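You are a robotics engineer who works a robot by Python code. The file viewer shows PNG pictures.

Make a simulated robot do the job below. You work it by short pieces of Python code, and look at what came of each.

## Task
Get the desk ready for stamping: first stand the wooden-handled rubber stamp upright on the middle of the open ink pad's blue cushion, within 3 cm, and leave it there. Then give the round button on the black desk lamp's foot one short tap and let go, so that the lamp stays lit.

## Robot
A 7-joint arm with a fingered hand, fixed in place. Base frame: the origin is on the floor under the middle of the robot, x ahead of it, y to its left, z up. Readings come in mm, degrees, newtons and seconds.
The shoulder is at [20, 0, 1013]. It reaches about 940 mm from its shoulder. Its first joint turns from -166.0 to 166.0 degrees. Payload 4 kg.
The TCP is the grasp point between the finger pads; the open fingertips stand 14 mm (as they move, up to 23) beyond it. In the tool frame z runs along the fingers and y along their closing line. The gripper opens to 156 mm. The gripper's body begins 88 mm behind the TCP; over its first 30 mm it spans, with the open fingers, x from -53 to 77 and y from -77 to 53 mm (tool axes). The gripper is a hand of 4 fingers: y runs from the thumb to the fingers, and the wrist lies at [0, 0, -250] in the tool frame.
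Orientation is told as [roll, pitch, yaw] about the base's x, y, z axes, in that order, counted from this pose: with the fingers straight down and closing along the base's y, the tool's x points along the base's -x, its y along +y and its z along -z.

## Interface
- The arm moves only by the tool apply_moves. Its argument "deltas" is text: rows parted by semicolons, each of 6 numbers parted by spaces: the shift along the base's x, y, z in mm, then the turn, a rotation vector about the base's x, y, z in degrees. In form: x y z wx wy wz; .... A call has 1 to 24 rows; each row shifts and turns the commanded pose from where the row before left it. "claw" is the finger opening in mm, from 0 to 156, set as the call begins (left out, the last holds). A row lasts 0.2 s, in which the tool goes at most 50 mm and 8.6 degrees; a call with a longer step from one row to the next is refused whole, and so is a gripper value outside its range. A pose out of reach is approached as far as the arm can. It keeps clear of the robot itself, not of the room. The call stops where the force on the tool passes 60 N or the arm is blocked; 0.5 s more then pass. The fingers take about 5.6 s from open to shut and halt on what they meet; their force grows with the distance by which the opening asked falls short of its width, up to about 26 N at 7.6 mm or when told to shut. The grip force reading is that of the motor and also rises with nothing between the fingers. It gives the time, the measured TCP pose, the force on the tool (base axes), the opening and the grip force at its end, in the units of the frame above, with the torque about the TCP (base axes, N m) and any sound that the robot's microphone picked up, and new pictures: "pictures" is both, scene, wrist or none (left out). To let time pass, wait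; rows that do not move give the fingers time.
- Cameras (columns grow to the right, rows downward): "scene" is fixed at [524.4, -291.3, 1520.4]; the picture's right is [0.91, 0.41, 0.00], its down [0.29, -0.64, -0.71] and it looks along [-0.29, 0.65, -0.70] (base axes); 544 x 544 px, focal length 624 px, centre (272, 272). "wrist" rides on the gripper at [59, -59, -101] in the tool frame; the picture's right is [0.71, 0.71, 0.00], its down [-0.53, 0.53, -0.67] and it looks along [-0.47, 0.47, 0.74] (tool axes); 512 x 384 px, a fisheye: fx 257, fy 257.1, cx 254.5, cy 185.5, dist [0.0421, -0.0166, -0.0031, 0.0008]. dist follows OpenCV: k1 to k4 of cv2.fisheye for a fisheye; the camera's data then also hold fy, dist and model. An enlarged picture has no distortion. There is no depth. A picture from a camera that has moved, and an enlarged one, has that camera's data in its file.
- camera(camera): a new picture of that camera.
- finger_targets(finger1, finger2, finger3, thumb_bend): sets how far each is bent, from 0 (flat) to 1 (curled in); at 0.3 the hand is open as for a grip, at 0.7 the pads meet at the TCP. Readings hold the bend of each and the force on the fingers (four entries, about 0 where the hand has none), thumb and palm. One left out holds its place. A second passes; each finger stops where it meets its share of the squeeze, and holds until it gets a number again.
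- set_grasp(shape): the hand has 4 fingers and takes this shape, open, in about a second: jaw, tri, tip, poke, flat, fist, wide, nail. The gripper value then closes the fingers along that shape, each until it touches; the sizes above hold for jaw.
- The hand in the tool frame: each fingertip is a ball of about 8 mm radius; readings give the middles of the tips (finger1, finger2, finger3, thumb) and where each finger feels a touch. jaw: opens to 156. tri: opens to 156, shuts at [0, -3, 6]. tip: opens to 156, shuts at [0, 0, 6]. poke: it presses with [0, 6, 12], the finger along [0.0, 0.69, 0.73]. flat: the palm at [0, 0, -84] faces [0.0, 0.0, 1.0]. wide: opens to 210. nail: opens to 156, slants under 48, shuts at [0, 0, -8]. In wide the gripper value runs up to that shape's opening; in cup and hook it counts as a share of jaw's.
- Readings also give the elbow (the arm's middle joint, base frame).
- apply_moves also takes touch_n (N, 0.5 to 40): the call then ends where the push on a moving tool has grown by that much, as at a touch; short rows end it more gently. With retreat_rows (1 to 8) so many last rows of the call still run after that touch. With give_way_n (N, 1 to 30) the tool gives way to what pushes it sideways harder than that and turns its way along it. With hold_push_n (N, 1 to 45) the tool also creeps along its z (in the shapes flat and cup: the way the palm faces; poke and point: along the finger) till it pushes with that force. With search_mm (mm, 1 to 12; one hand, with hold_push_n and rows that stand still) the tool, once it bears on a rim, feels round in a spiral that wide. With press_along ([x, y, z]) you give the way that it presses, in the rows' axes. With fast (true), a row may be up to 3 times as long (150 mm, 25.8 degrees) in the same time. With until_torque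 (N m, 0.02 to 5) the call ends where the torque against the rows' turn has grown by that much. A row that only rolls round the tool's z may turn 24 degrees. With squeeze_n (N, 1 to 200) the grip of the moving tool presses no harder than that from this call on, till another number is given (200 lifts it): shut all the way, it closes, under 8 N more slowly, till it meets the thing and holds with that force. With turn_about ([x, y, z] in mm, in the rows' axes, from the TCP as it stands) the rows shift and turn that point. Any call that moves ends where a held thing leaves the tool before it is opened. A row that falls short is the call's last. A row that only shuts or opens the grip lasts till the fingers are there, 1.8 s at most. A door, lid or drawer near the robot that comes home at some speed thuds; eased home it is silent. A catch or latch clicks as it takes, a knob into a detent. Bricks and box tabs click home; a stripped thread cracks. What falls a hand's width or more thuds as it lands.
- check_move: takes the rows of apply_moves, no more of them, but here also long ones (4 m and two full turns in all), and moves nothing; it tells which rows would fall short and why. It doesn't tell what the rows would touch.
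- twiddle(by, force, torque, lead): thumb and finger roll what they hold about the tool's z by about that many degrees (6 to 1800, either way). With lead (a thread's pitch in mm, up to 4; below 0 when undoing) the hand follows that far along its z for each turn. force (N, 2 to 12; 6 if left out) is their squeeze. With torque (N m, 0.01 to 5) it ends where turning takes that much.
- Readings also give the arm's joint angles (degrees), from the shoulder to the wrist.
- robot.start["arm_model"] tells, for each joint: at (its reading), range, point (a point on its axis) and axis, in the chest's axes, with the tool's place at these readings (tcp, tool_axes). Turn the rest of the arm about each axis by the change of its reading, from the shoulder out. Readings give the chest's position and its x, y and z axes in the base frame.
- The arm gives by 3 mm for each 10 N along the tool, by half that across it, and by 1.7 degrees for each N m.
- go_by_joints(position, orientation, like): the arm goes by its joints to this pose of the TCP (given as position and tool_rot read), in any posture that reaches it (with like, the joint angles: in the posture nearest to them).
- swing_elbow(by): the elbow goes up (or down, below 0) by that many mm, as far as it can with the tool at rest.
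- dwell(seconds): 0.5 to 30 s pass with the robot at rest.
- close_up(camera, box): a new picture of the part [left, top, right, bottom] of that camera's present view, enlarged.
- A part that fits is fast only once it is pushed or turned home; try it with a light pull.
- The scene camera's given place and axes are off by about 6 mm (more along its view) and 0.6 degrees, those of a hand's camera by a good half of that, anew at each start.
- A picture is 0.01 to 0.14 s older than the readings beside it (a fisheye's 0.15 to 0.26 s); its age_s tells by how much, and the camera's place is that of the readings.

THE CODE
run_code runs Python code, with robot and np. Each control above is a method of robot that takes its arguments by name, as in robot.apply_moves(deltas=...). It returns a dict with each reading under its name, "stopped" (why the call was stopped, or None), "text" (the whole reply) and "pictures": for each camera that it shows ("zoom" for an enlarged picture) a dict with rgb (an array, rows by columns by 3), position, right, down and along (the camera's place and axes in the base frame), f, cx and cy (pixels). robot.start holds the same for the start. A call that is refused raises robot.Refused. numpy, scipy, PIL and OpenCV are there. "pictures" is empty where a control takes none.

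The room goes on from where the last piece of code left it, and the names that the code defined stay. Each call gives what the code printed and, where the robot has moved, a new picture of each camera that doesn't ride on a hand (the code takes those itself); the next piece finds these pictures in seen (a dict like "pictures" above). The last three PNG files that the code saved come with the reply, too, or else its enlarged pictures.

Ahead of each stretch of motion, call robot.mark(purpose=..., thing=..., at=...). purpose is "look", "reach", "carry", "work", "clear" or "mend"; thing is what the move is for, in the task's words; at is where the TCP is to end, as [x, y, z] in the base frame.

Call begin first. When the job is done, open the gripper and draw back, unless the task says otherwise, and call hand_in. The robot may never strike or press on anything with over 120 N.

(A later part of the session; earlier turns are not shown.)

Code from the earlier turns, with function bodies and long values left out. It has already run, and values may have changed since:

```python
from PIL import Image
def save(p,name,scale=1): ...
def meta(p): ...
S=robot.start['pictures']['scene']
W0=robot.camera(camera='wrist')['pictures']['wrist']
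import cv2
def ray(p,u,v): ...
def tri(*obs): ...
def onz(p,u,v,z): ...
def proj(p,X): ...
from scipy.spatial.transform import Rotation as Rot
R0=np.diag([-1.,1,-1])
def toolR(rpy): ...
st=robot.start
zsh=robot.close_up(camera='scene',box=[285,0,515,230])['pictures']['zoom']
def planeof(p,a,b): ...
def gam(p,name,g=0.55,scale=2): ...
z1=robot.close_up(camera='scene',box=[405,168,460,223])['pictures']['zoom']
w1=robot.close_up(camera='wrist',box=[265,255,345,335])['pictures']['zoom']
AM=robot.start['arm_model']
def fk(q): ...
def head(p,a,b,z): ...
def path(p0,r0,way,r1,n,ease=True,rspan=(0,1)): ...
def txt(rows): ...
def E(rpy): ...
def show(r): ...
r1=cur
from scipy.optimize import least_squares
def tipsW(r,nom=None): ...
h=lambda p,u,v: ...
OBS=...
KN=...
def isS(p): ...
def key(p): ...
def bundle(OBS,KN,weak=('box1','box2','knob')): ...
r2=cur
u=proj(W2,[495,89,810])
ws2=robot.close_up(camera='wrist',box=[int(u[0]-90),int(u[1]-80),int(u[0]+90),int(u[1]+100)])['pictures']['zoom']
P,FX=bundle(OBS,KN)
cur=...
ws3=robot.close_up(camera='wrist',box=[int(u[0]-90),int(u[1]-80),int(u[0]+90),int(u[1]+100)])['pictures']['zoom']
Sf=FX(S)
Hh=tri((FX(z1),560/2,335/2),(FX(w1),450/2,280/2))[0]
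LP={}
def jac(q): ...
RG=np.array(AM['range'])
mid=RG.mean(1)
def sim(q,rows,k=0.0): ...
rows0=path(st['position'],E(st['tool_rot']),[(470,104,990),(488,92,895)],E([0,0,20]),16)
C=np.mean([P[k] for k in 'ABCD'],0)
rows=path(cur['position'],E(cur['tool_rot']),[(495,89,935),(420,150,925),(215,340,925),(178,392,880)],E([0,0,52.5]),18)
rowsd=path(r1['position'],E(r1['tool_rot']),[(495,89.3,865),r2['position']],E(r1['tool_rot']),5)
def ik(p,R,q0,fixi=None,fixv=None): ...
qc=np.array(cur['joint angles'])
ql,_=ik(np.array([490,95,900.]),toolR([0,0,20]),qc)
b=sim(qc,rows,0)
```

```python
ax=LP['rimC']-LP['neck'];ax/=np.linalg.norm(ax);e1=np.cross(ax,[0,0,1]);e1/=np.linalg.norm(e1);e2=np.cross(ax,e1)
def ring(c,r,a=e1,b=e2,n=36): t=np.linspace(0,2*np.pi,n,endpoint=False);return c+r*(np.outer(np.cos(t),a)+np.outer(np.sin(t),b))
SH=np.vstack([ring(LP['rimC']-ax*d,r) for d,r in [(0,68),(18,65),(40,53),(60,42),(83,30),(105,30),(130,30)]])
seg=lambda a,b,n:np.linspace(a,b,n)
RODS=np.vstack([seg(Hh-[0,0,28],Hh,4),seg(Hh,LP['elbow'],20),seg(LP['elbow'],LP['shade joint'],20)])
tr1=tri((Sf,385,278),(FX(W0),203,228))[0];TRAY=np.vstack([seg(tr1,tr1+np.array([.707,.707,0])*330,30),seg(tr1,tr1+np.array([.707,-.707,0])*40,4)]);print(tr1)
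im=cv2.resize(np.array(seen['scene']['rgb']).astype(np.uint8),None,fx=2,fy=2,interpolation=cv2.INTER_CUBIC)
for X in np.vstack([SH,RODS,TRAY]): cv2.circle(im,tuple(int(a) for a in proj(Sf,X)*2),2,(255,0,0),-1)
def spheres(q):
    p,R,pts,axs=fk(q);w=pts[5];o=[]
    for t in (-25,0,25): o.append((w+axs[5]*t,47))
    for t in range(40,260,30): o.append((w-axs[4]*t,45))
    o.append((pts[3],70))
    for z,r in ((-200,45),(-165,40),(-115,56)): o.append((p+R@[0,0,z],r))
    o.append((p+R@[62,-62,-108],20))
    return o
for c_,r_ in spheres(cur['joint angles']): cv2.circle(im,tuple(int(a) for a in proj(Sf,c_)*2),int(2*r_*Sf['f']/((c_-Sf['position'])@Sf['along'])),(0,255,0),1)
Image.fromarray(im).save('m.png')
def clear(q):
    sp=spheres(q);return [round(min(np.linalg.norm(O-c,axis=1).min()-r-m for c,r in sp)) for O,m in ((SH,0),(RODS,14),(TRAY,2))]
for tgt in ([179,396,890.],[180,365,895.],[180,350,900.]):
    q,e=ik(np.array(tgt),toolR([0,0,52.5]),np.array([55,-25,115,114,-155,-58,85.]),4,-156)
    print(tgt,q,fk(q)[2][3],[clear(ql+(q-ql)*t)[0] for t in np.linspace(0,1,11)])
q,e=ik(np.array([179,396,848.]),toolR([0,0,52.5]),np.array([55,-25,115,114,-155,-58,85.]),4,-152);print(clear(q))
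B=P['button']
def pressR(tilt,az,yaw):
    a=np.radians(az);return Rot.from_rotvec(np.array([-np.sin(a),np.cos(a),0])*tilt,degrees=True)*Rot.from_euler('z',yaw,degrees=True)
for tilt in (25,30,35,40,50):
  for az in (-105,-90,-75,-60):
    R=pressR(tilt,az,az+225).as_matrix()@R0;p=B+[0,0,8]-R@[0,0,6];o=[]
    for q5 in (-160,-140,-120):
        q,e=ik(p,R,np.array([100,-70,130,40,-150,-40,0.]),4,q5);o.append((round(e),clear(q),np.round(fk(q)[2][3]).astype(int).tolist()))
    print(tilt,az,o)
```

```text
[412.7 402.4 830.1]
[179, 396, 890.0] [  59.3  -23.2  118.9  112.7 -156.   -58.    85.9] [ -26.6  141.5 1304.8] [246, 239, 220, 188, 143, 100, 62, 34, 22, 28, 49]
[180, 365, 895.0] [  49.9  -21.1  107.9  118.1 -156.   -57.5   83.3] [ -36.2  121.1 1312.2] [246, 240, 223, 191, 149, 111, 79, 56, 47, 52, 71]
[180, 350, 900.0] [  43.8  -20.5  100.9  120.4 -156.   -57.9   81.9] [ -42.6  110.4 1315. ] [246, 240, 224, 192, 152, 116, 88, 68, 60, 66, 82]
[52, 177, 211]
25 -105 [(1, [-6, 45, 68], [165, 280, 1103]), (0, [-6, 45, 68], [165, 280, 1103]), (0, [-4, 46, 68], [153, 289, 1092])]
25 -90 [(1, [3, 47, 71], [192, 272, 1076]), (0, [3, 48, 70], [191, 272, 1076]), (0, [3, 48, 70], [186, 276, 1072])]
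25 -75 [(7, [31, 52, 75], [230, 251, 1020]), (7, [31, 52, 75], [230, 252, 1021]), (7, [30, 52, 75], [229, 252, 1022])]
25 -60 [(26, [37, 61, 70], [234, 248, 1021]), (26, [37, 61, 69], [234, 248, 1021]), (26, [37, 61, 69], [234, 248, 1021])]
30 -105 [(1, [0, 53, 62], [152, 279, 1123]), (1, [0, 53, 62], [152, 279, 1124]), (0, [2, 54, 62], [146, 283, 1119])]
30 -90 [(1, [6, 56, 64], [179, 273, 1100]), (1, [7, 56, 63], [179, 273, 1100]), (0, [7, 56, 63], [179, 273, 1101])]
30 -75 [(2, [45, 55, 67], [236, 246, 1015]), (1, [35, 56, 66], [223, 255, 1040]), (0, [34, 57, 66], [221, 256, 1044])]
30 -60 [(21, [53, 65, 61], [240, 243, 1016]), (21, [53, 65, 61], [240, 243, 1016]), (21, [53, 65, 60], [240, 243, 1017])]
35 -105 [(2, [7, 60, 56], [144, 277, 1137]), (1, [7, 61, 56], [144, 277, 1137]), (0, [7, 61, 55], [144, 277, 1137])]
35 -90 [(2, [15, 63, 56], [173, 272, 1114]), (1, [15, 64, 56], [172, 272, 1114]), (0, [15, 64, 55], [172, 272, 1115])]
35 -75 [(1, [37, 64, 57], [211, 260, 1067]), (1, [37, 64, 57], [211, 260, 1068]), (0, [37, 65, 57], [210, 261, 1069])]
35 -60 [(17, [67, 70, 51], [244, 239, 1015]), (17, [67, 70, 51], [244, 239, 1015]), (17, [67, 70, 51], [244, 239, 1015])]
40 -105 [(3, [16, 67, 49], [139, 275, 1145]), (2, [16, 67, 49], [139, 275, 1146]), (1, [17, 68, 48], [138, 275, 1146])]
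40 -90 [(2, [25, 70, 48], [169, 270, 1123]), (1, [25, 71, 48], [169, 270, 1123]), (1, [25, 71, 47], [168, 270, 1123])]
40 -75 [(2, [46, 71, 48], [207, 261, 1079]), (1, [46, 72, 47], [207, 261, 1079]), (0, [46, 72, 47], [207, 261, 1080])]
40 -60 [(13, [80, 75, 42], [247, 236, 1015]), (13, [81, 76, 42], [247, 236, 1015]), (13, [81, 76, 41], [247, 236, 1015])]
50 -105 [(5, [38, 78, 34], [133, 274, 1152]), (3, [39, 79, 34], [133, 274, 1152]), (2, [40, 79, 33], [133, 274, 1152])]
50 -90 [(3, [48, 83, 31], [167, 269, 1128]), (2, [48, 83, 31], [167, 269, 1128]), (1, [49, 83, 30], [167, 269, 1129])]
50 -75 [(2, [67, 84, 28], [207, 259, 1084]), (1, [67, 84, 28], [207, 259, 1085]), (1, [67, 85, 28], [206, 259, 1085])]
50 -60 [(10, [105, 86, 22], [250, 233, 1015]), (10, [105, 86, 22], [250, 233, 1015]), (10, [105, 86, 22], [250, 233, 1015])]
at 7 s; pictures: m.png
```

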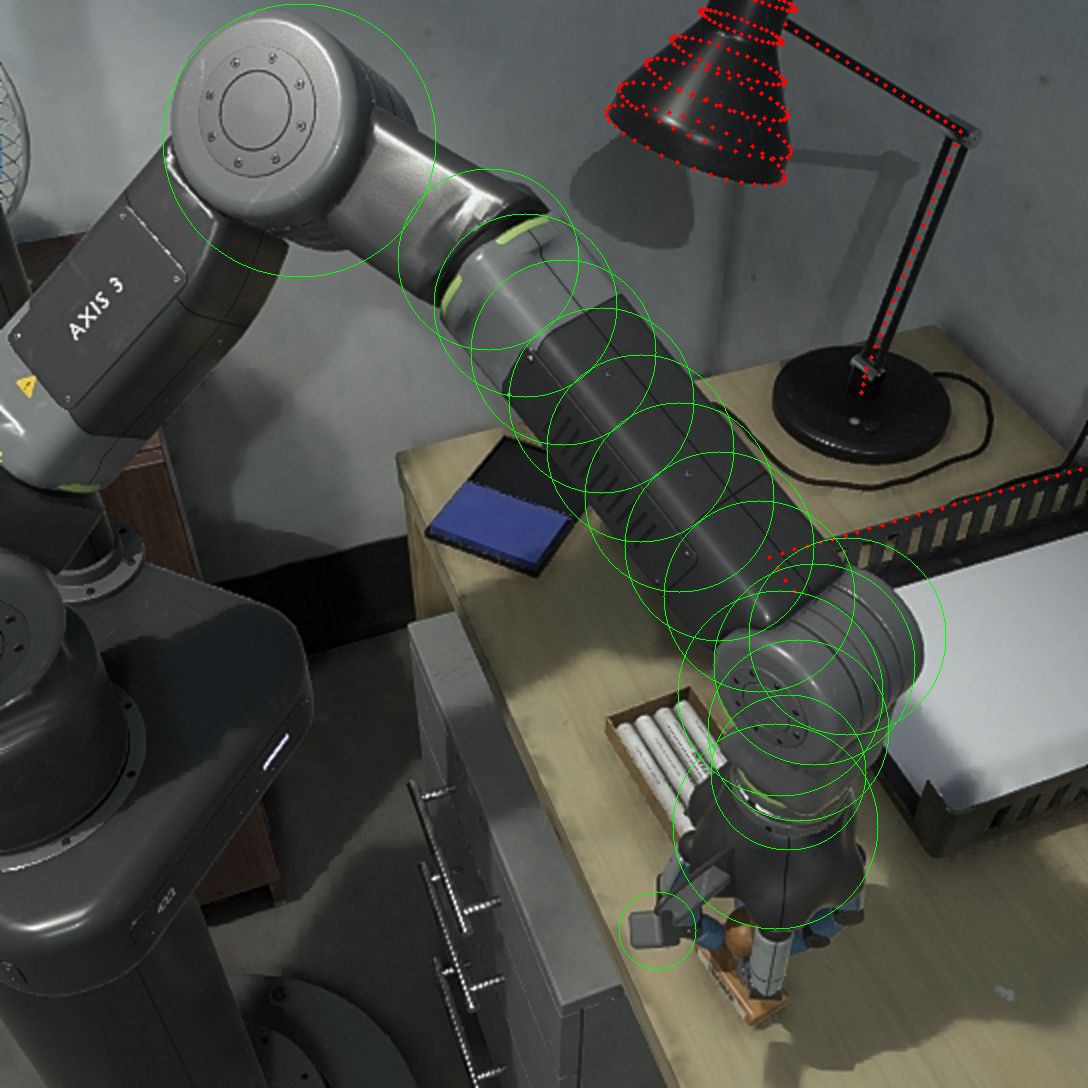

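```python
rg=cur
rows=path(cur['position'],E(cur['tool_rot']),[(495,89,890),(468,110,905)],E([0,0,22]),7)
robot.mark(purpose='carry',thing='wooden-handled rubber stamp',at=[179,396,848])
cur=robot.apply_moves(deltas=txt(rows));show(cur)
BOXH=[int(u[0]-90),int(u[1]-80),int(u[0]+90),int(u[1]+100)]
ws4=robot.close_up(camera='wrist',box=BOXH)['pictures']['zoom'];save(ws4,'ws4.png',2)
rows=path(cur['position'],E(cur['tool_rot']),[(380,170,935),(195,340,925),(178,394,870)],E([0,0,52.5]),16)
for q5 in (-145,-150,-155,-158):
    q,e=ik(fk(cur['joint angles'])[0],fk(cur['joint angles'])[1],np.array(cur['joint angles']),4,q5)
    b=sim(q,rows);print(q,fk(q)[2][3],'->',b[-1],fk(b[-1])[2][3],b[:,4].min(),b[:,2].max(),min(clear(x)[0] for x in b))
```

```text
{'stopped': None, 'clock': 8.8, 'position': [469.3, 110.4, 903.4], 'tool_rot': [-0.2, -0.2, 21.8], 'force': [-0.2, 0.5, -0.2], 'wrist_torque': [-0.01, 0.01, -0.03], 'gripper_width': 25.4, 'finger_force': 12.5, 'shape': 'jaw', 'bend': [0.64, 0.64, 0.65, 0.64], 'finger forces': [10.6, 10.6, 9.6, 0.0, 10.1, 0.0], 'fingertips': [[20.7, 0.0, 6.2], [0.6, 20.4, 5.8], [-19.4, 0.0, 6.2], [0.3, -19.4, 5.6]], 'touch': [[16.1, 1.3, 4.1], [0.4, 15.6, 3.8], [-13.4, -0.5, 3.6], [0.6, -13.9, 4.0]], 'joint angles': [110.0, -38.5, 106.5, 104.5, -140.1, -68.2, 51.8], 'elbow': [125.9, 184.5, 1262.5], "joints allow a turn about the tool's z of": [140.0, -240.0]}
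[ 112.4  -34.3  111.5  104.5 -145.   -65.8   55.3] [ 125.6  167.2 1273.9] -> [  53.4  -32.   110.   114.4 -144.4  -59.    77. ] [ -62.1  168.6 1281.8] -155.89994562901444 110.32022707934264 50
[ 115.7  -30.4  117.2  104.5 -150.   -63.7   58.9] [ 127.   147.5 1284.9] -> [  63.   -23.3  123.8  114.4 -156.2  -54.6   86.2] [ -20.4  146.  1303.5] -172.10679958624206 123.81250805655873 51
[ 120.1  -26.8  123.8  104.5 -155.   -61.9   62.6] [ 129.   127.9 1293.8] -> [  75.4  -18.3  139.1  114.4 -165.   -52.6   93.3] [  10.4  131.1 1313. ] -176.7107150431547 139.1279760479567 48
[ 123.4  -24.9  128.4  104.5 -158.   -61.1   64.9] [ 130.5  116.2 1298.2] -> [  82.1  -16.7  146.9  114.4 -168.5  -52.1   96.2] [  22.4  125.6 1315.4] -177.58481864658094 146.87552849935352 47
at 9 s; pictures: scene, ws4.png
```

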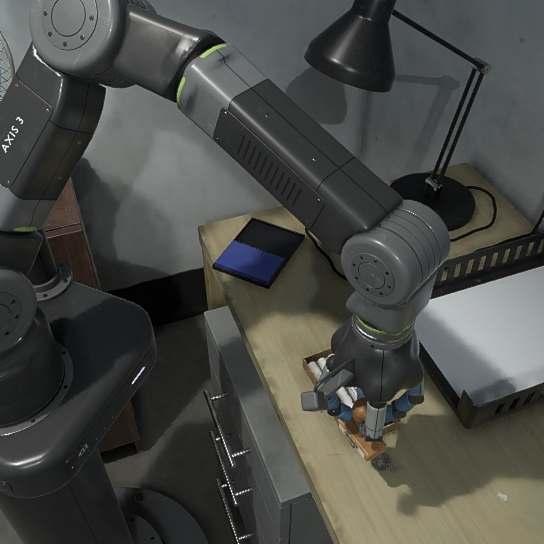

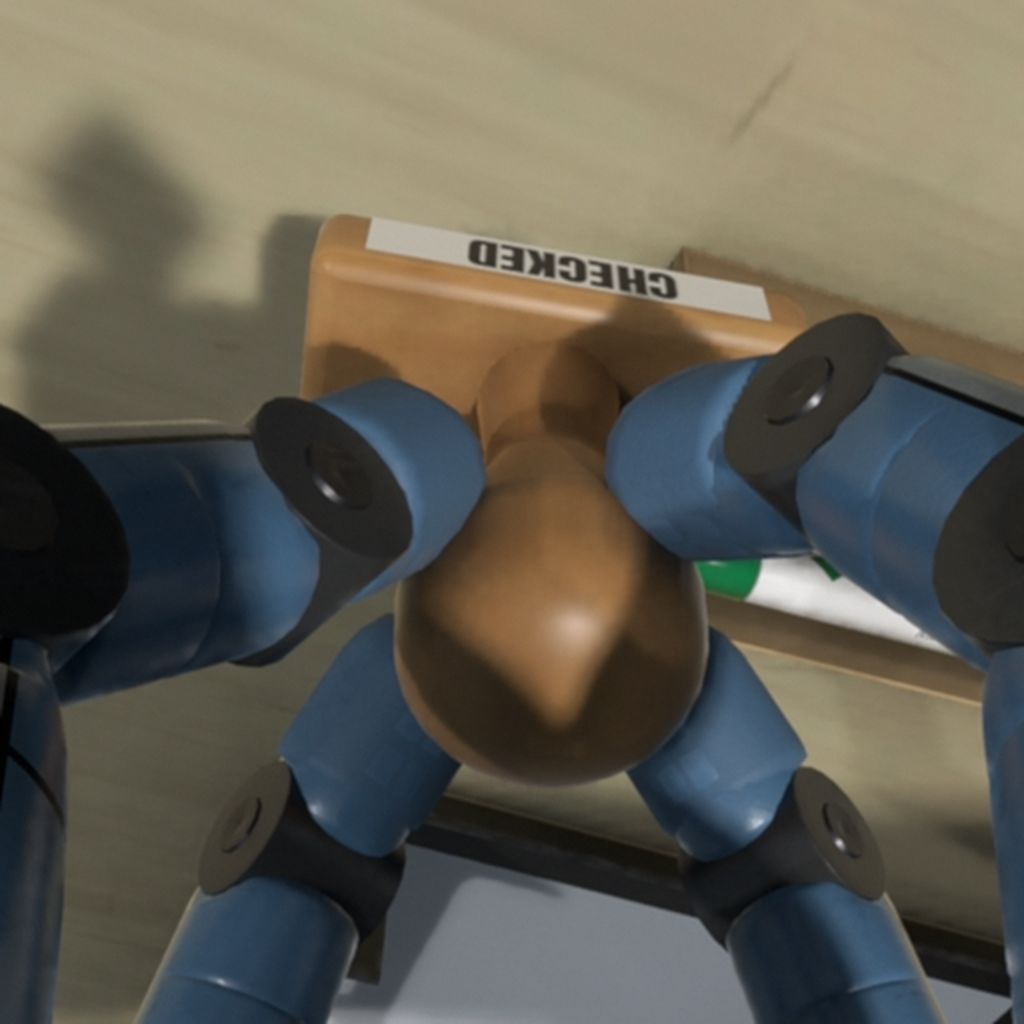

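```python
qc=np.array(cur['joint angles'])
for ctrl in ([(380,170,935),(195,340,925)],[(380,200,925),(215,360,915)],[(400,200,915),(240,345,905)],[(330,150,925),(180,280,915)]):
  for span in ((0,1),(0,.4),(.3,.7),(.5,1)):
    rows=path(cur['position'],E(cur['tool_rot']),ctrl+[(179,396,868)],E([0,0,52.5]),16,rspan=span)
    b=sim(qc,rows)
    c=robot.check_move(deltas=txt(rows)+'; 0 0 -22 0 0 0')
    print(ctrl,span,b[-1],fk(b[-1])[2][3],round(b[:,4].min()),min(clear(x)[0] for x in b),c['text'].split('\n')[0])
qt,e=ik(np.array([183,368,890.]),toolR([0,0,52.5]),np.array([55,-25,115,114,-155,-58,85.]),4,-158)
print(qt,[clear(qc+(qt-qc)*t)[0] for t in np.linspace(0,1,11)],[np.round(fk(qc+(qt-qc)*t)[0]).tolist() for t in np.linspace(0,1,5)])
b=sim(qt,path([183,368,890],E([0,0,0]),[(179,396,880),(179,396,846)],E([0,0,0]),5));print(b[-1],fk(b[-1])[2][3])
```

```text
[(380, 170, 935), (195, 340, 925)] (0, 1) [  50.3  -40.   103.2  114.  -135.7  -63.6   70.6] [ -90.8  189.3 1256.7] -146 45 would fall short: row 13, 14, 15, 16, 17 (row 13: the arm would meet the robot's body; short by 26.0 mm and 2.0 degrees; another posture of the arm reaches the last pose)
[(380, 170, 935), (195, 340, 925)] (0, 0.4) [  50.6  -39.1  103.9  114.  -136.6  -63.    71.3] [ -87.6  187.3 1259.7] -152 45 would fall short: row 13, 14, 15, 16, 17 (row 13: the arm would meet the robot's body; short by 27.0 mm and 0.0 degrees; another posture of the arm reaches the last pose)
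[(380, 170, 935), (195, 340, 925)] (0.3, 0.7) [  50.2  -40.   103.1  114.  -135.6  -63.6   70.6] [ -90.9  189.4 1256.6] -146 45 would fall short: row 13, 14, 15, 16, 17 (row 13: the arm would meet the robot's body; short by 27.0 mm and 0.0 degrees; another posture of the arm reaches the last pose)
[(380, 170, 935), (195, 340, 925)] (0.5, 1) [  50.1  -40.5  102.7  114.  -135.1  -63.9   70.2] [ -92.8  190.7 1254.8] -144 45 would fall short: row 13, 14, 15, 16, 17 (row 13: the arm would meet the robot's body; short by 25.0 mm and 4.0 degrees; another posture of the arm reaches the last pose)
[(380, 200, 925), (215, 360, 915)] (0, 1) [  51.   -38.1  104.8  114.  -137.6  -62.4   72. ] [ -84.   185.  1262.9] -145 43 would fall short: row 13, 14, 15, 16, 17 (row 13: the arm would meet the robot's body; short by 17.0 mm and 1.0 degrees; another posture of the arm reaches the last pose)
[(380, 200, 925), (215, 360, 915)] (0, 0.4) [  51.5  -37.1  105.7  114.  -138.8  -61.7   72.9] [ -80.1  182.5 1266.3] -150 43 would fall short: row 13, 14, 15, 16, 17 (row 13: the arm would meet the robot's body; short by 16.0 mm and 0.0 degrees; another posture of the arm reaches the last pose)
[(380, 200, 925), (215, 360, 915)] (0.3, 0.7) [  51.   -38.2  104.7  114.  -137.6  -62.4   72. ] [ -84.3  185.1 1262.7] -145 43 would fall short: row 13, 14, 15, 16, 17 (row 13: the arm would meet the robot's body; short by 16.0 mm and 0.0 degrees; another posture of the arm reaches the last pose)
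[(380, 200, 925), (215, 360, 915)] (0.5, 1) [  50.7  -38.8  104.2  114.  -136.9  -62.8   71.5] [ -86.5  186.6 1260.7] -143 43 would fall short: row 13, 14, 15, 16, 17 (row 13: the arm would meet the robot's body; short by 17.0 mm and 2.0 degrees; another posture of the arm reaches the last pose)
[(400, 200, 915), (240, 345, 905)] (0, 1) [  51.4  -37.2  105.6  114.  -138.6  -61.8   72.8] [ -80.6  182.8 1265.9] -144 41 would fall short: row 13, 14, 15, 16, 17 (row 13: the arm would meet the robot's body; short by 8.0 mm and 1.0 degrees; another posture of the arm reaches the last pose)
[(400, 200, 915), (240, 345, 905)] (0, 0.4) [  51.9  -36.2  106.6  114.  -139.8  -61.2   73.6] [ -76.6  180.3 1269.2] -149 41 would fall short: row 13, 14, 15, 16, 17 (row 13: the arm would meet the robot's body; short by 7.0 mm and 0.0 degrees; another posture of the arm reaches the last pose)
[(400, 200, 915), (240, 345, 905)] (0.3, 0.7) [  51.4  -37.3  105.6  114.  -138.5  -61.8   72.7] [ -80.8  183.  1265.7] -145 41 would fall short: row 13, 14, 15, 16, 17 (row 13: the arm would meet the robot's body; short by 7.0 mm and 0.0 degrees; another posture of the arm reaches the last pose)
[(400, 200, 915), (240, 345, 905)] (0.5, 1) [  51.1  -37.9  105.   114.  -137.8  -62.2   72.2] [ -83.2  184.5 1263.6] -142 40 would fall short: row 13, 14, 15, 16, 17 (row 13: the arm would meet the robot's body; short by 7.0 mm and 1.0 degrees; another posture of the arm reaches the last pose)
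[(330, 150, 925), (180, 280, 915)] (0, 1) [  49.3  -43.   100.8  114.  -132.6  -65.6   68.5] [-101.1  196.3 1246.1] -147 44 would fall short: row 13, 14, 15, 16, 17 (row 13: the arm would meet the robot's body; short by 28.0 mm and 2.0 degrees; another posture of the arm reaches the last pose)
[(330, 150, 925), (180, 280, 915)] (0, 0.4) [  49.4  -42.7  101.   114.  -132.9  -65.4   68.7] [-100.3  195.7 1247. ] -152 44 would fall short: row 12, 13, 14, 15, 16, 17 (row 12: the arm would meet the robot's body; short by 10.0 mm and 0.0 degrees; another posture of the arm reaches the last pose)
[(330, 150, 925), (180, 280, 915)] (0.3, 0.7) [  49.3  -42.9  100.8  114.  -132.7  -65.5   68.5] [-100.8  196.1 1246.4] -145 44 would fall short: row 12, 13, 14, 15, 16, 17 (row 12: the arm would meet the robot's body; short by 9.0 mm and 0.0 degrees; another posture of the arm reaches the last pose)
[(330, 150, 925), (180, 280, 915)] (0.5, 1) [  49.2  -43.2  100.6  114.  -132.4  -65.7   68.3] [-102.   196.9 1245.1] -145 44 would fall short: row 13, 14, 15, 16, 17 (row 13: the arm would meet the robot's body; short by 28.0 mm and 4.0 degrees; another posture of the arm reaches the last pose)
[  54.6  -19.8  113.3  117.6 -158.   -56.3   84.9] [252, 239, 220, 180, 142, 106, 76, 55, 46, 50, 66] [[468.0, 111.0, 903.0], [419.0, 200.0, 901.0], [352.0, 274.0, 898.0], [272.0, 331.0, 894.0], [183.0, 368.0, 890.0]]
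[  62.1  -28.7  121.6  115.  -149.3  -53.2   80.9] [ -33.9  168.6 1288.8]
at 9 s; pictures: scene
```

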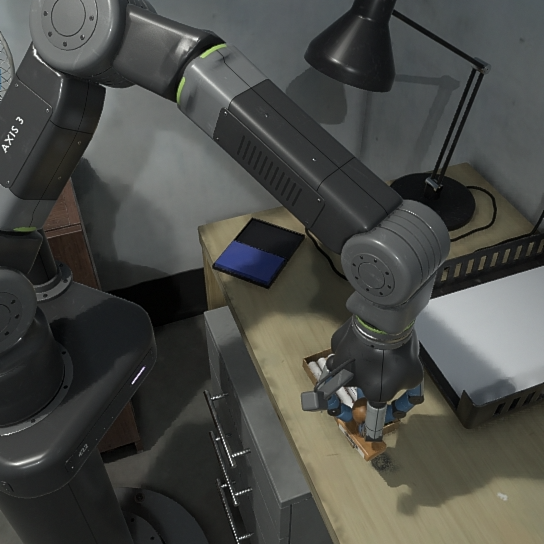

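```python
robot.mark(purpose='carry',thing='wooden-handled rubber stamp',at=[179,396,847])
cur=robot.go_by_joints(position=[183,368,890],orientation=[0,0,52.5],like=[round(float(a),1) for a in qt]);show(cur);r5=cur
W5=robot.camera(camera='wrist')['pictures']['wrist'];save(W5,'w5.png',2)
wp5=robot.close_up(camera='wrist',box=[150,50,370,270])['pictures']['zoom'];gam(wp5,'wp5.png',0.7)
print(clear(cur['joint angles']))
```

```text
Traceback (most recent call last):
  File "code20", line 3, in <module>
    cur=robot.go_by_joints(position=[183,368,890],orientation=[0,0,52.5],like=[round(float(a),1) for a in qt]);show(cur);r5=cur
Refused: it found no way there; nothing moved
at 9 s; pictures: scene
```

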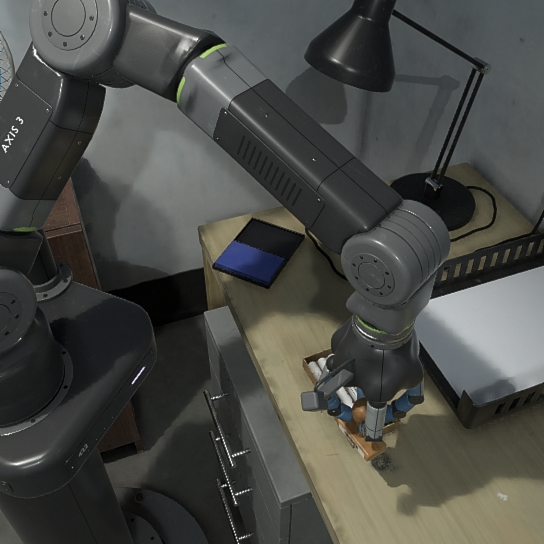

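```python
for ctrl in ([(400,200,915),(230,350,905)],[(400,215,915),(215,365,905)]):
  for span in ((0,1),(.4,1)):
    rows=path(cur['position'],E(cur['tool_rot']),ctrl+[(179,394,868)],E([0,0,52.5]),16,rspan=span)
    for q5 in (-145,-147,-149,-151):
        q,e=ik(fk(qc)[0],fk(qc)[1],qc,4,q5)
        b=sim(q,np.vstack([rows,[0,0,-22,0,0,0]]));print(span,round(fk(q)[2][3][2]-fk(qc)[2][3][2],1),'->',b[-1],fk(b[-1])[2][3],round(b[:,4].min()),round(min(fk(x)[2][3][0] for x in b)),min(clear(x)[0] for x in b))
```

```text
(0, 1) 13.0 -> [  58.   -31.8  116.1  115.4 -144.6  -55.    77.2] [ -50.8  175.5 1280.6] -153 -51 45
(0, 1) 17.7 -> [  60.8  -29.2  120.1  115.4 -148.3  -53.5   80.1] [ -38.1  168.9 1287.8] -157 -38 47
(0, 1) 22.0 -> [  64.1  -26.7  124.5  115.4 -152.   -52.1   82.9] [ -25.5  162.5 1293.9] -160 -26 48
(0, 1) 26.0 -> [  67.8  -24.6  129.3  115.4 -155.5  -51.1   85.7] [ -13.6  156.7 1298.8] -164 -14 49
(0.4, 1) 13.0 -> [  57.3  -32.6  115.1  115.4 -143.7  -55.4   76.5] [ -54.2  177.3 1278.5] -150 -54 45
(0.4, 1) 17.7 -> [  59.9  -29.9  118.9  115.4 -147.2  -53.9   79.2] [ -41.9  170.8 1285.7] -154 -42 46
(0.4, 1) 22.0 -> [  63.   -27.5  123.1  115.4 -150.8  -52.5   82. ] [ -29.5  164.5 1292. ] -158 -30 48
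(0.4, 1) 26.0 -> [  66.5  -25.3  127.7  115.4 -154.3  -51.4   84.8] [ -17.5  158.5 1297.3] -162 -17 49
(0, 1) 13.0 -> [  58.2  -31.7  116.3  115.4 -144.8  -54.9   77.4] [ -50.1  175.1 1281. ] -153 -50 44
(0, 1) 17.7 -> [  60.9  -29.1  120.3  115.4 -148.5  -53.4   80.2] [ -37.6  168.6 1288.1] -156 -38 46
(0, 1) 22.0 -> [  64.2  -26.7  124.7  115.4 -152.1  -52.1   83. ] [ -25.2  162.3 1294. ] -160 -25 47
(0, 1) 26.0 -> [  67.8  -24.6  129.3  115.4 -155.5  -51.1   85.7] [ -13.5  156.6 1298.8] -163 -14 48
(0.4, 1) 13.0 -> [  57.5  -32.4  115.4  115.4 -143.9  -55.3   76.7] [ -53.4  176.9 1279. ] -150 -54 44
(0.4, 1) 17.7 -> [  60.1  -29.8  119.1  115.4 -147.4  -53.8   79.3] [ -41.3  170.5 1286.1] -154 -41 45
(0.4, 1) 22.0 -> [  63.1  -27.4  123.2  115.4 -150.9  -52.5   82.1] [ -29.1  164.3 1292.2] -158 -29 46
(0.4, 1) 26.0 -> [  66.6  -25.3  127.8  115.4 -154.4  -51.4   84.8] [ -17.3  158.4 1297.3] -161 -17 48
at 9 s; pictures: none, as the robot has not moved
```

```python
robot.mark(purpose='carry',thing='wooden-handled rubber stamp',at=[179,396,847])
cur=robot.swing_elbow(by=22);show(cur)
rows=path(cur['position'],E(cur['tool_rot']),[(400,200,915),(225,350,905),(179,394,866)],E([0,0,52.5]),16,rspan=(0.15,1))
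b=sim(cur['joint angles'],rows);cl=min(clear(x)[0] for x in b);print(b[-1],fk(b[-1])[2][3],b[:,4].min(),cl)
c=robot.check_move(deltas=txt(rows)+'; 0 2 -22 0 0 0');print(c['text'])
if 'every row is in reach' in c['text'] and cl>35:
    cur=robot.apply_moves(deltas=txt(rows));show(cur);r5=cur
    W5=robot.camera(camera='wrist')['pictures']['wrist'];save(W5,'w5.png',2)
    wp5=robot.close_up(camera='wrist',box=[145,30,365,250])['pictures']['zoom'];gam(wp5,'wp5.png',0.7)
    print(clear(cur['joint angles']))
```

```text
{'stopped': None, 'clock': 9.8, 'position': [469.2, 110.8, 903.8], 'tool_rot': [-0.2, -0.2, 21.8], 'force': [-0.8, 0.3, -1.3], 'wrist_torque': [0.02, 0.03, 0.0], 'gripper_width': 25.4, 'finger_force': 12.1, 'shape': 'jaw', 'bend': [0.64, 0.64, 0.65, 0.64], 'finger forces': [10.7, 10.6, 9.7, 0.0, 10.0, 0.0], 'fingertips': [[20.7, 0.0, 6.2], [0.6, 20.4, 5.8], [-19.4, 0.0, 6.2], [0.3, -19.4, 5.6]], 'touch': [[16.0, 0.7, 4.0], [-0.5, 15.7, 3.9], [-13.8, -0.8, 4.6], [1.0, -14.1, 4.6]], 'joint angles': [114.5, -31.7, 115.1, 104.4, -148.3, -64.4, 57.7], 'elbow': [125.6, 154.8, 1281.5]}
[  60.4  -25.8  120.   114.5 -152.6  -55.1   83.3] [ -31.2  154.1 1297.6] -158.4161546748478 48
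would fall short: row 13, 14, 15, 16, 17 (row 13: the arm would meet the robot's body; short by 8.0 mm and 1.0 degrees; another posture of the arm reaches the last pose)
fingertips at the last pose, as now bent (base frame): [[166.0, 379.0, 839.0], [162.0, 409.0, 839.0], [190.0, 411.0, 839.0], [194.0, 384.0, 839.0]]
at 10 s; pictures: scene
```

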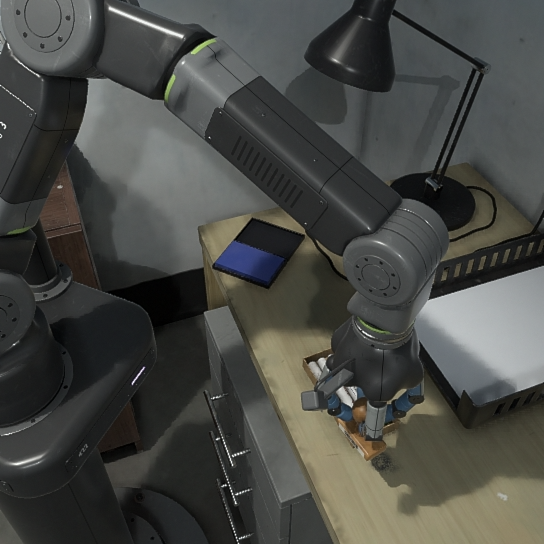

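```python
import re
qc=np.array(cur['joint angles'])
def probe(rows,label=''):
    c=robot.check_move(deltas=txt(rows));t=c['text'].split('\n')[0]
    m=re.search(r'\(row (\d+)',t)
    if m:
        i=int(m.group(1));b=sim(qc,rows[:i]);print(label,'row',i,np.array(cur['position'])+rows[:i,:3].sum(0),b[-1],fk(b[-1])[2][3],t[t.find(':',20):])
    else: b=sim(qc,rows);print(label,t,b[-1],fk(b[-1])[2][3])
for tgt,yaw in [((179,396,866),52.5),((179,396,866),22),((179,396,866),-20),((179,396,866),110),((173,286,997),0),((179,396,1000),52),((179,450,866),52),((150,520,866),52),((150,300,900),52),((205,400,866),52)]:
    probe(path(cur['position'],E(cur['tool_rot']),[tgt],E([0,0,yaw]),24,ease=False),str((tgt,yaw)))
zm=robot.close_up(camera='scene',box=[0,0,330,330])['pictures']['zoom'];gam(zm,'zm.png',0.7)
```

```text
((179, 396, 866), 52.5) row 22 [203.2 372.2 869.1] [  62.6  -23.7  118.6  116.4 -154.3  -54.5   82.7] [ -19.6  146.1 1303.5] : the arm would meet the robot's body; short by 17.0 mm and 1.0 degrees; another posture of the arm reaches the last pose)
((179, 396, 866), 22) row 22 [203.2 372.2 869.1] [  57.2  -28.9  110.8  116.4 -147.4  -57.1  105.1] [ -43.2  161.4 1291.1] : the arm would meet the robot's body; short by 16.0 mm and 0.0 degrees; another posture of the arm reaches the last pose)
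((179, 396, 866), -20) row 22 [203.2 372.2 869.1] [  52.3  -38.2  101.7  116.4 -137.   -62.5  135.6] [ -78.7  186.8 1263.7] : the arm would meet the robot's body; short by 16.0 mm and 2.0 degrees; another posture of the arm reaches the last pose)
((179, 396, 866), 110) row 22 [203.2 372.2 869.1] [  73.8  -18.1  132.6  116.4 -163.2  -52.2   37.1] [  10.5  128.3 1314.2] : the arm would meet the robot's body; short by 14.0 mm and 3.0 degrees; another posture of the arm reaches the last pose)
((173, 286, 997), 0) every row is in reach [  26.4  -43.6   62.4  122.2 -142.   -83.4  112.6] [-156.1  124.  1260.3]
((179, 396, 1000), 52) row 19 [239.5 336.6 980. ] [  48.7  -10.9   99.5  110.3 -168.4  -68.3   90.9] [   2.    75.5 1331.1] : the arm would meet the robot's body; short by 8.0 mm and 1.0 degrees; another posture of the arm reaches the last pose)
((179, 450, 866), 52) row 21 [215.3 407.6 870.7] [  68.1  -29.6  122.4  108.6 -150.6  -58.1   83.3] [ -18.2  177.4 1285.8] : the arm would meet the robot's body; short by 14.0 mm and 1.0 degrees; another posture of the arm reaches the last pose)
((150, 520, 866), 52) row 19 [216.5 434.7 873.9] [  70.   -33.4  123.8  102.8 -148.5  -61.    86.5] [ -19.   195.8 1272.9] : the arm would meet the robot's body; short by 11.0 mm and 1.0 degrees; another posture of the arm reaches the last pose)
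((150, 300, 900), 52) every row is in reach [  17.9  -23.7   75.5  131.2 -152.7  -58.1   79. ] [ -86.2   72.3 1314.5]
((205, 400, 866), 52) row 23 [216.  387.9 867.6] [  67.2  -26.9  121.6  112.4 -152.3  -56.    80.3] [ -15.3  164.3 1294.2] : the arm would meet the robot's body; short by 8.0 mm and 1.0 degrees; another posture of the arm reaches the last pose)
at 10 s; pictures: scene, zm.png
```

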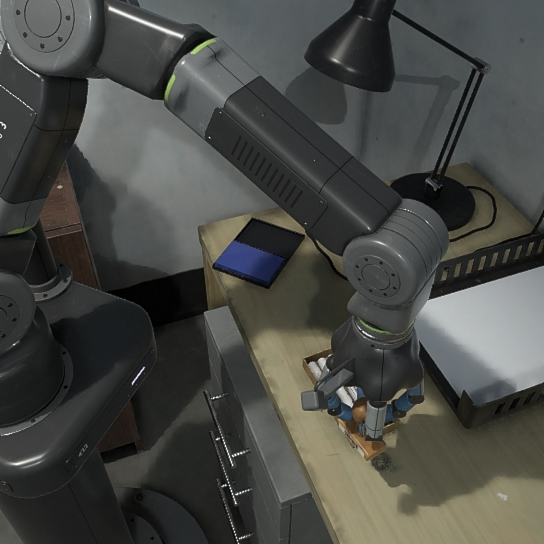

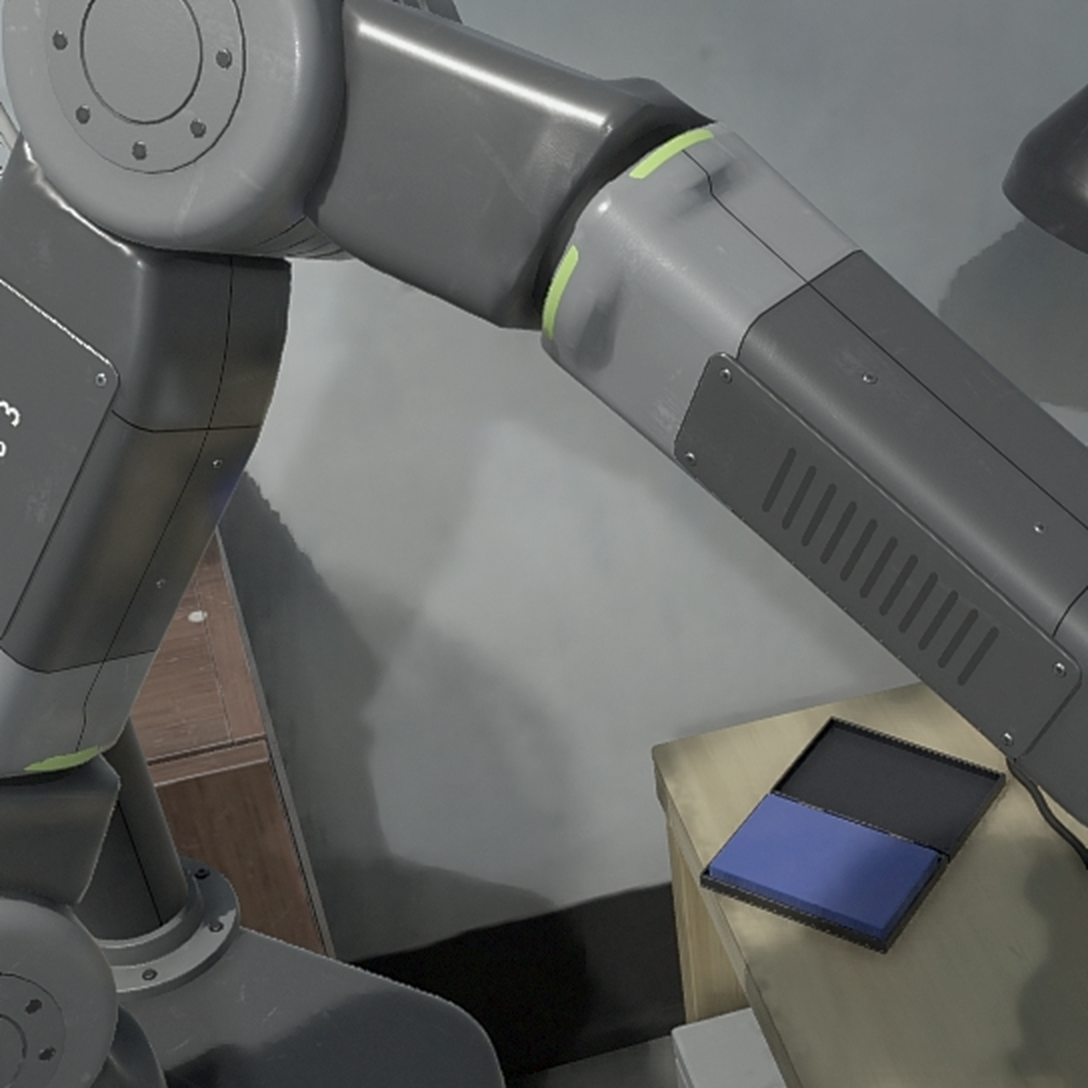

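```python
def placepose(tilt,az,yaw=52.5,off=(0,0)):
    Rr=pressR(tilt,az,yaw);return np.array([C[0]+off[0],C[1]+off[1],C[2]])+Rr.apply([0,0,63]),Rr
for az in (0,-20,-40,-60,-90):
    for tilt in (1,2,3,4,5,6,8,10,13):
        p,Rr=placepose(tilt,az)
        rows=path(cur['position'],E(cur['tool_rot']),[(400,200,915),(225,350,905),p+[0,0,22]],Rr,16,rspan=(0,.85))
        c=robot.check_move(deltas=txt(rows)+'; 0 0 -13 0 0 0; 0 0 -13 0 0 0; 0 0 25 0 0 0; 5 -5 25 0 0 0');t=c['text'].split('\n')[0]
        print(az,tilt,t[:130])
        if 'every' in t:
            b=sim(qc,rows);print('    ',b[-1],fk(b[-1])[2][3],b[:,4].min(),min(clear(x)[0] for x in b));break
```

```text
0 1 would fall short: row 15, 16, 20 (row 15: the arm would meet the robot's body; short by 17.0 mm and 0.0 degrees; another posture o
0 2 every row is in reach
     [  64.   -25.5  122.6  113.2 -152.1  -56.8   82.1] [ -22.   156.6 1297.7] -158.92050074661296 40
-20 1 would fall short: row 15, 16 (row 15: the arm would meet the robot's body; short by 17.0 mm and 0.0 degrees; another posture of th
-20 2 every row is in reach
     [  63.7  -24.8  122.4  113.9 -152.1  -55.8   82. ] [ -21.3  153.1 1299.7] -158.97776445109145 43
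-40 1 would fall short: row 15, 16, 20 (row 15: the arm would meet the robot's body; short by 8.0 mm and 0.0 degrees; another posture of
-40 2 would fall short: row 15, 16 (row 15: the arm would meet the robot's body; short by 8.0 mm and 0.0 degrees; another posture of the
-40 3 every row is in reach
     [  64.   -23.6  122.5  115.  -151.7  -54.6   81.2] [ -17.8  148.  1302.8] -158.71783534052298 46
-60 1 would fall short: row 15, 16 (row 15: the arm would meet the robot's body; short by 15.0 mm and 0.0 degrees; another posture of th
-60 2 would fall short: row 16 (row 16: the arm would meet the robot's body; short by 12.0 mm and 0.0 degrees; another posture of the ar
-60 3 would fall short: row 15 (row 15: the arm would meet the robot's body; short by 8.0 mm and 0.0 degrees; another posture of the arm
-60 4 every row is in reach
     [  63.2  -22.   122.1  116.8 -151.9  -52.4   81. ] [ -15.8  140.  1307. ] -158.93857870856993 53
-90 1 would fall short: row 14, 15, 16 (row 14: the arm would meet the robot's body; short by 9.0 mm and 0.0 degrees; another posture of
-90 2 would fall short: row 16 (row 16: the arm would meet the robot's body; short by 12.0 mm and 0.0 degrees; another posture of the ar
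-90 3 would fall short: row 16 (row 16: the arm would meet the robot's body; short by 12.0 mm and 0.0 degrees; another posture of the ar
-90 4 would fall short: row 16 (row 16: the arm would meet the robot's body; short by 12.0 mm and 0.0 degrees; another posture of the ar
-90 5 would fall short: row 16 (row 16: the arm would meet the robot's body; short by 11.0 mm and 0.0 degrees; another posture of the ar
-90 6 would fall short: row 16 (row 16: the arm would meet the robot's body; short by 12.0 mm and 0.0 degrees; another posture of the ar
-90 8 every row is in reach
     [  59.3  -16.9  119.9  122.3 -153.7  -44.8   82. ] [ -10.3  113.3 1318.8] -161.25450630515627 79
at 10 s; pictures: scene
```

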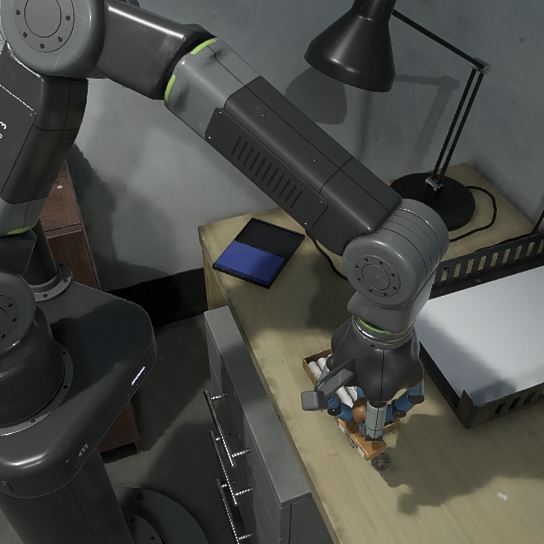

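```python
def carryrows(off):
    p,Rr=placepose(3.5,-20,off=off)
    return path(cur['position'],E(cur['tool_rot']),[(400,200,915),(225,350,905),p+[0,0,22]],Rr,16,rspan=(0,.85))
ok={}
for ox in (3,-3,-6,-9,-12):
    ok[ox]='every' in robot.check_move(deltas=txt(carryrows((ox,0)))+'; 0 0 -13 0 0 0; 0 0 -13 0 0 0')['text']
print(ok)
rows=carryrows((3,0));b=sim(qc,rows);cl=min(clear(x)[0] for x in b);print(cl)
if ok[3] and ok[-3] and ok[-6] and cl>33:
    robot.mark(purpose='carry',thing='wooden-handled rubber stamp',at=placepose(3.5,-20,off=(3,0))[0].round().tolist())
    cur=robot.apply_moves(deltas=txt(rows));show(cur);r5=cur
    W5=robot.camera(camera='wrist')['pictures']['wrist'];save(W5,'w5.png',2)
    wp5=robot.close_up(camera='wrist',box=[145,30,365,250])['pictures']['zoom'];gam(wp5,'wp5.png',0.7)
    print(clear(cur['joint angles']),placepose(3.5,-20,off=(3,0))[0])
```

```text
{3: True, -3: True, -6: True, -9: True, -12: True}
37
{'stopped': None, 'clock': 13.4, 'position': [187.2, 394.3, 867.7], 'tool_rot': [3.8, 1.1, 52.6], 'force': [-0.5, -0.6, -1.1], 'wrist_torque': [-0.01, -0.01, 0.0], 'gripper_width': 25.5, 'finger_force': 11.8, 'shape': 'jaw', 'bend': [0.64, 0.64, 0.65, 0.64], 'finger forces': [11.1, 11.0, 10.3, 0.1, 9.8, 0.0], 'fingertips': [[20.7, 0.0, 6.2], [-0.1, 20.4, 5.3], [-19.2, 0.6, 4.8], [0.3, -19.4, 5.6]], 'touch': [[16.7, 0.4, 3.1], [-1.0, 16.1, 4.1], [-14.1, -0.3, 3.8], [1.0, -14.2, 3.8]], 'joint angles': [80.7, -19.1, 141.1, 113.5, -160.2, -53.6, 87.2], 'elbow': [21.4, 136.7, 1309.0], "joints allow a turn about the tool's z of": [0.0, -260.0]}
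[39, 163, 210] [185.8 394.8 845.9]
at 13 s; pictures: scene, w5.png, wp5.png
```

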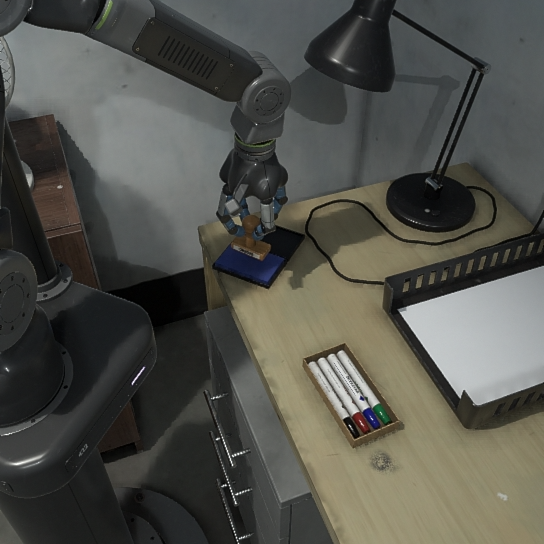

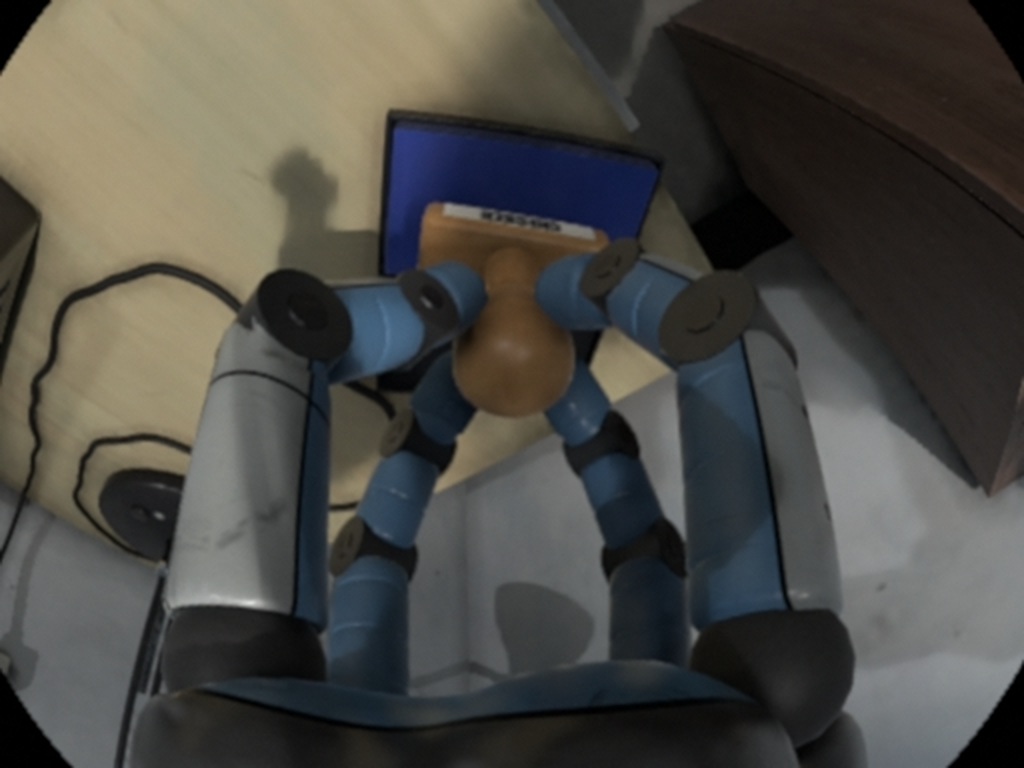

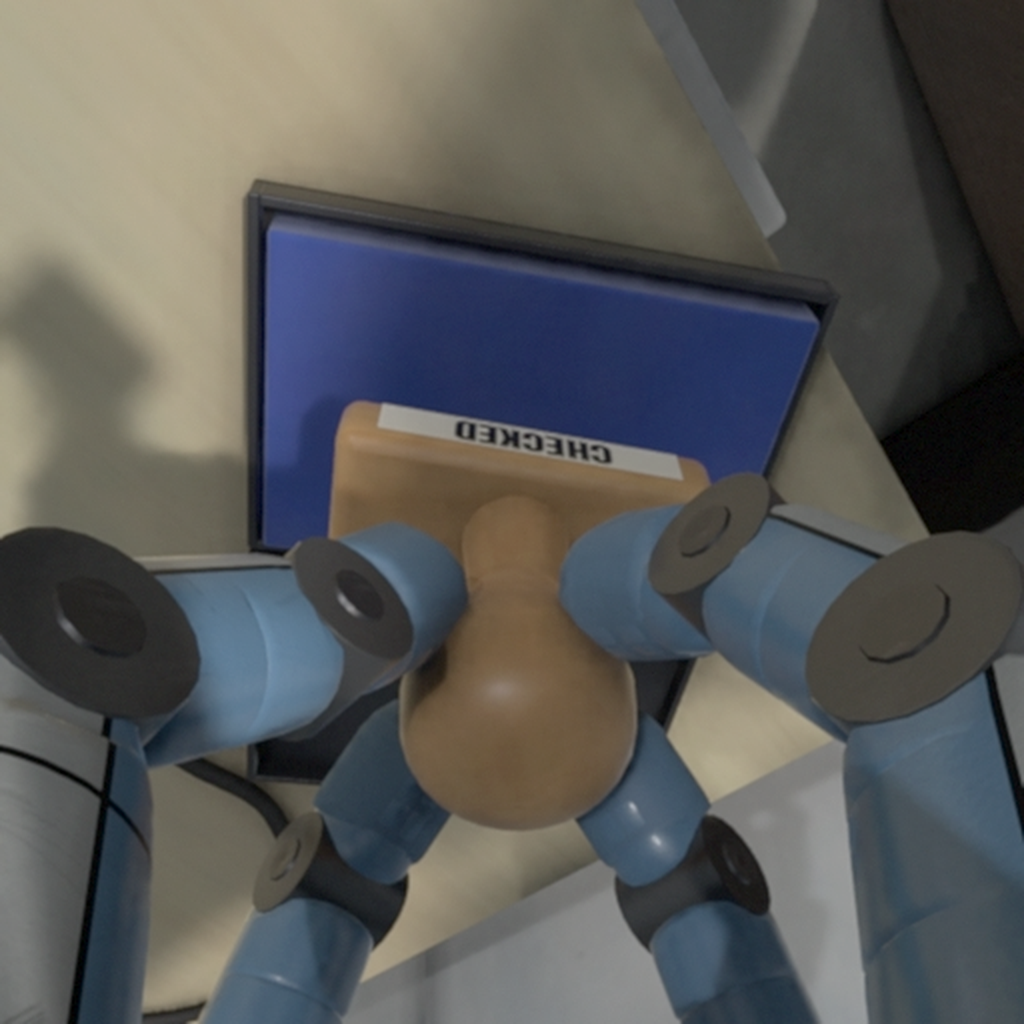

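```python
wl5=robot.close_up(camera='wrist',box=[42,228,102,288])['pictures']['zoom'];gam(wl5,'wl5.png',0.6)
wr5=robot.close_up(camera='wrist',box=[20,270,134,384])['pictures']['zoom'];gam(wr5,'wr5.png',0.6)
zp5=robot.close_up(camera='scene',box=[205,200,315,310])['pictures']['zoom'];gam(zp5,'zp5.png',0.7)
print(proj(FX(wl5),P['button'])*2,proj(FX(wp5),P['C'])*2,proj(FX(wp5),P['D'])*2,proj(FX(wp5),P['padbase'])*2)
```

```text
[511.8 448.7] [253.1 201. ] [819.2 296.7] [238.1 156.7]
at 13 s; pictures: wl5.png, wr5.png, zp5.png
```

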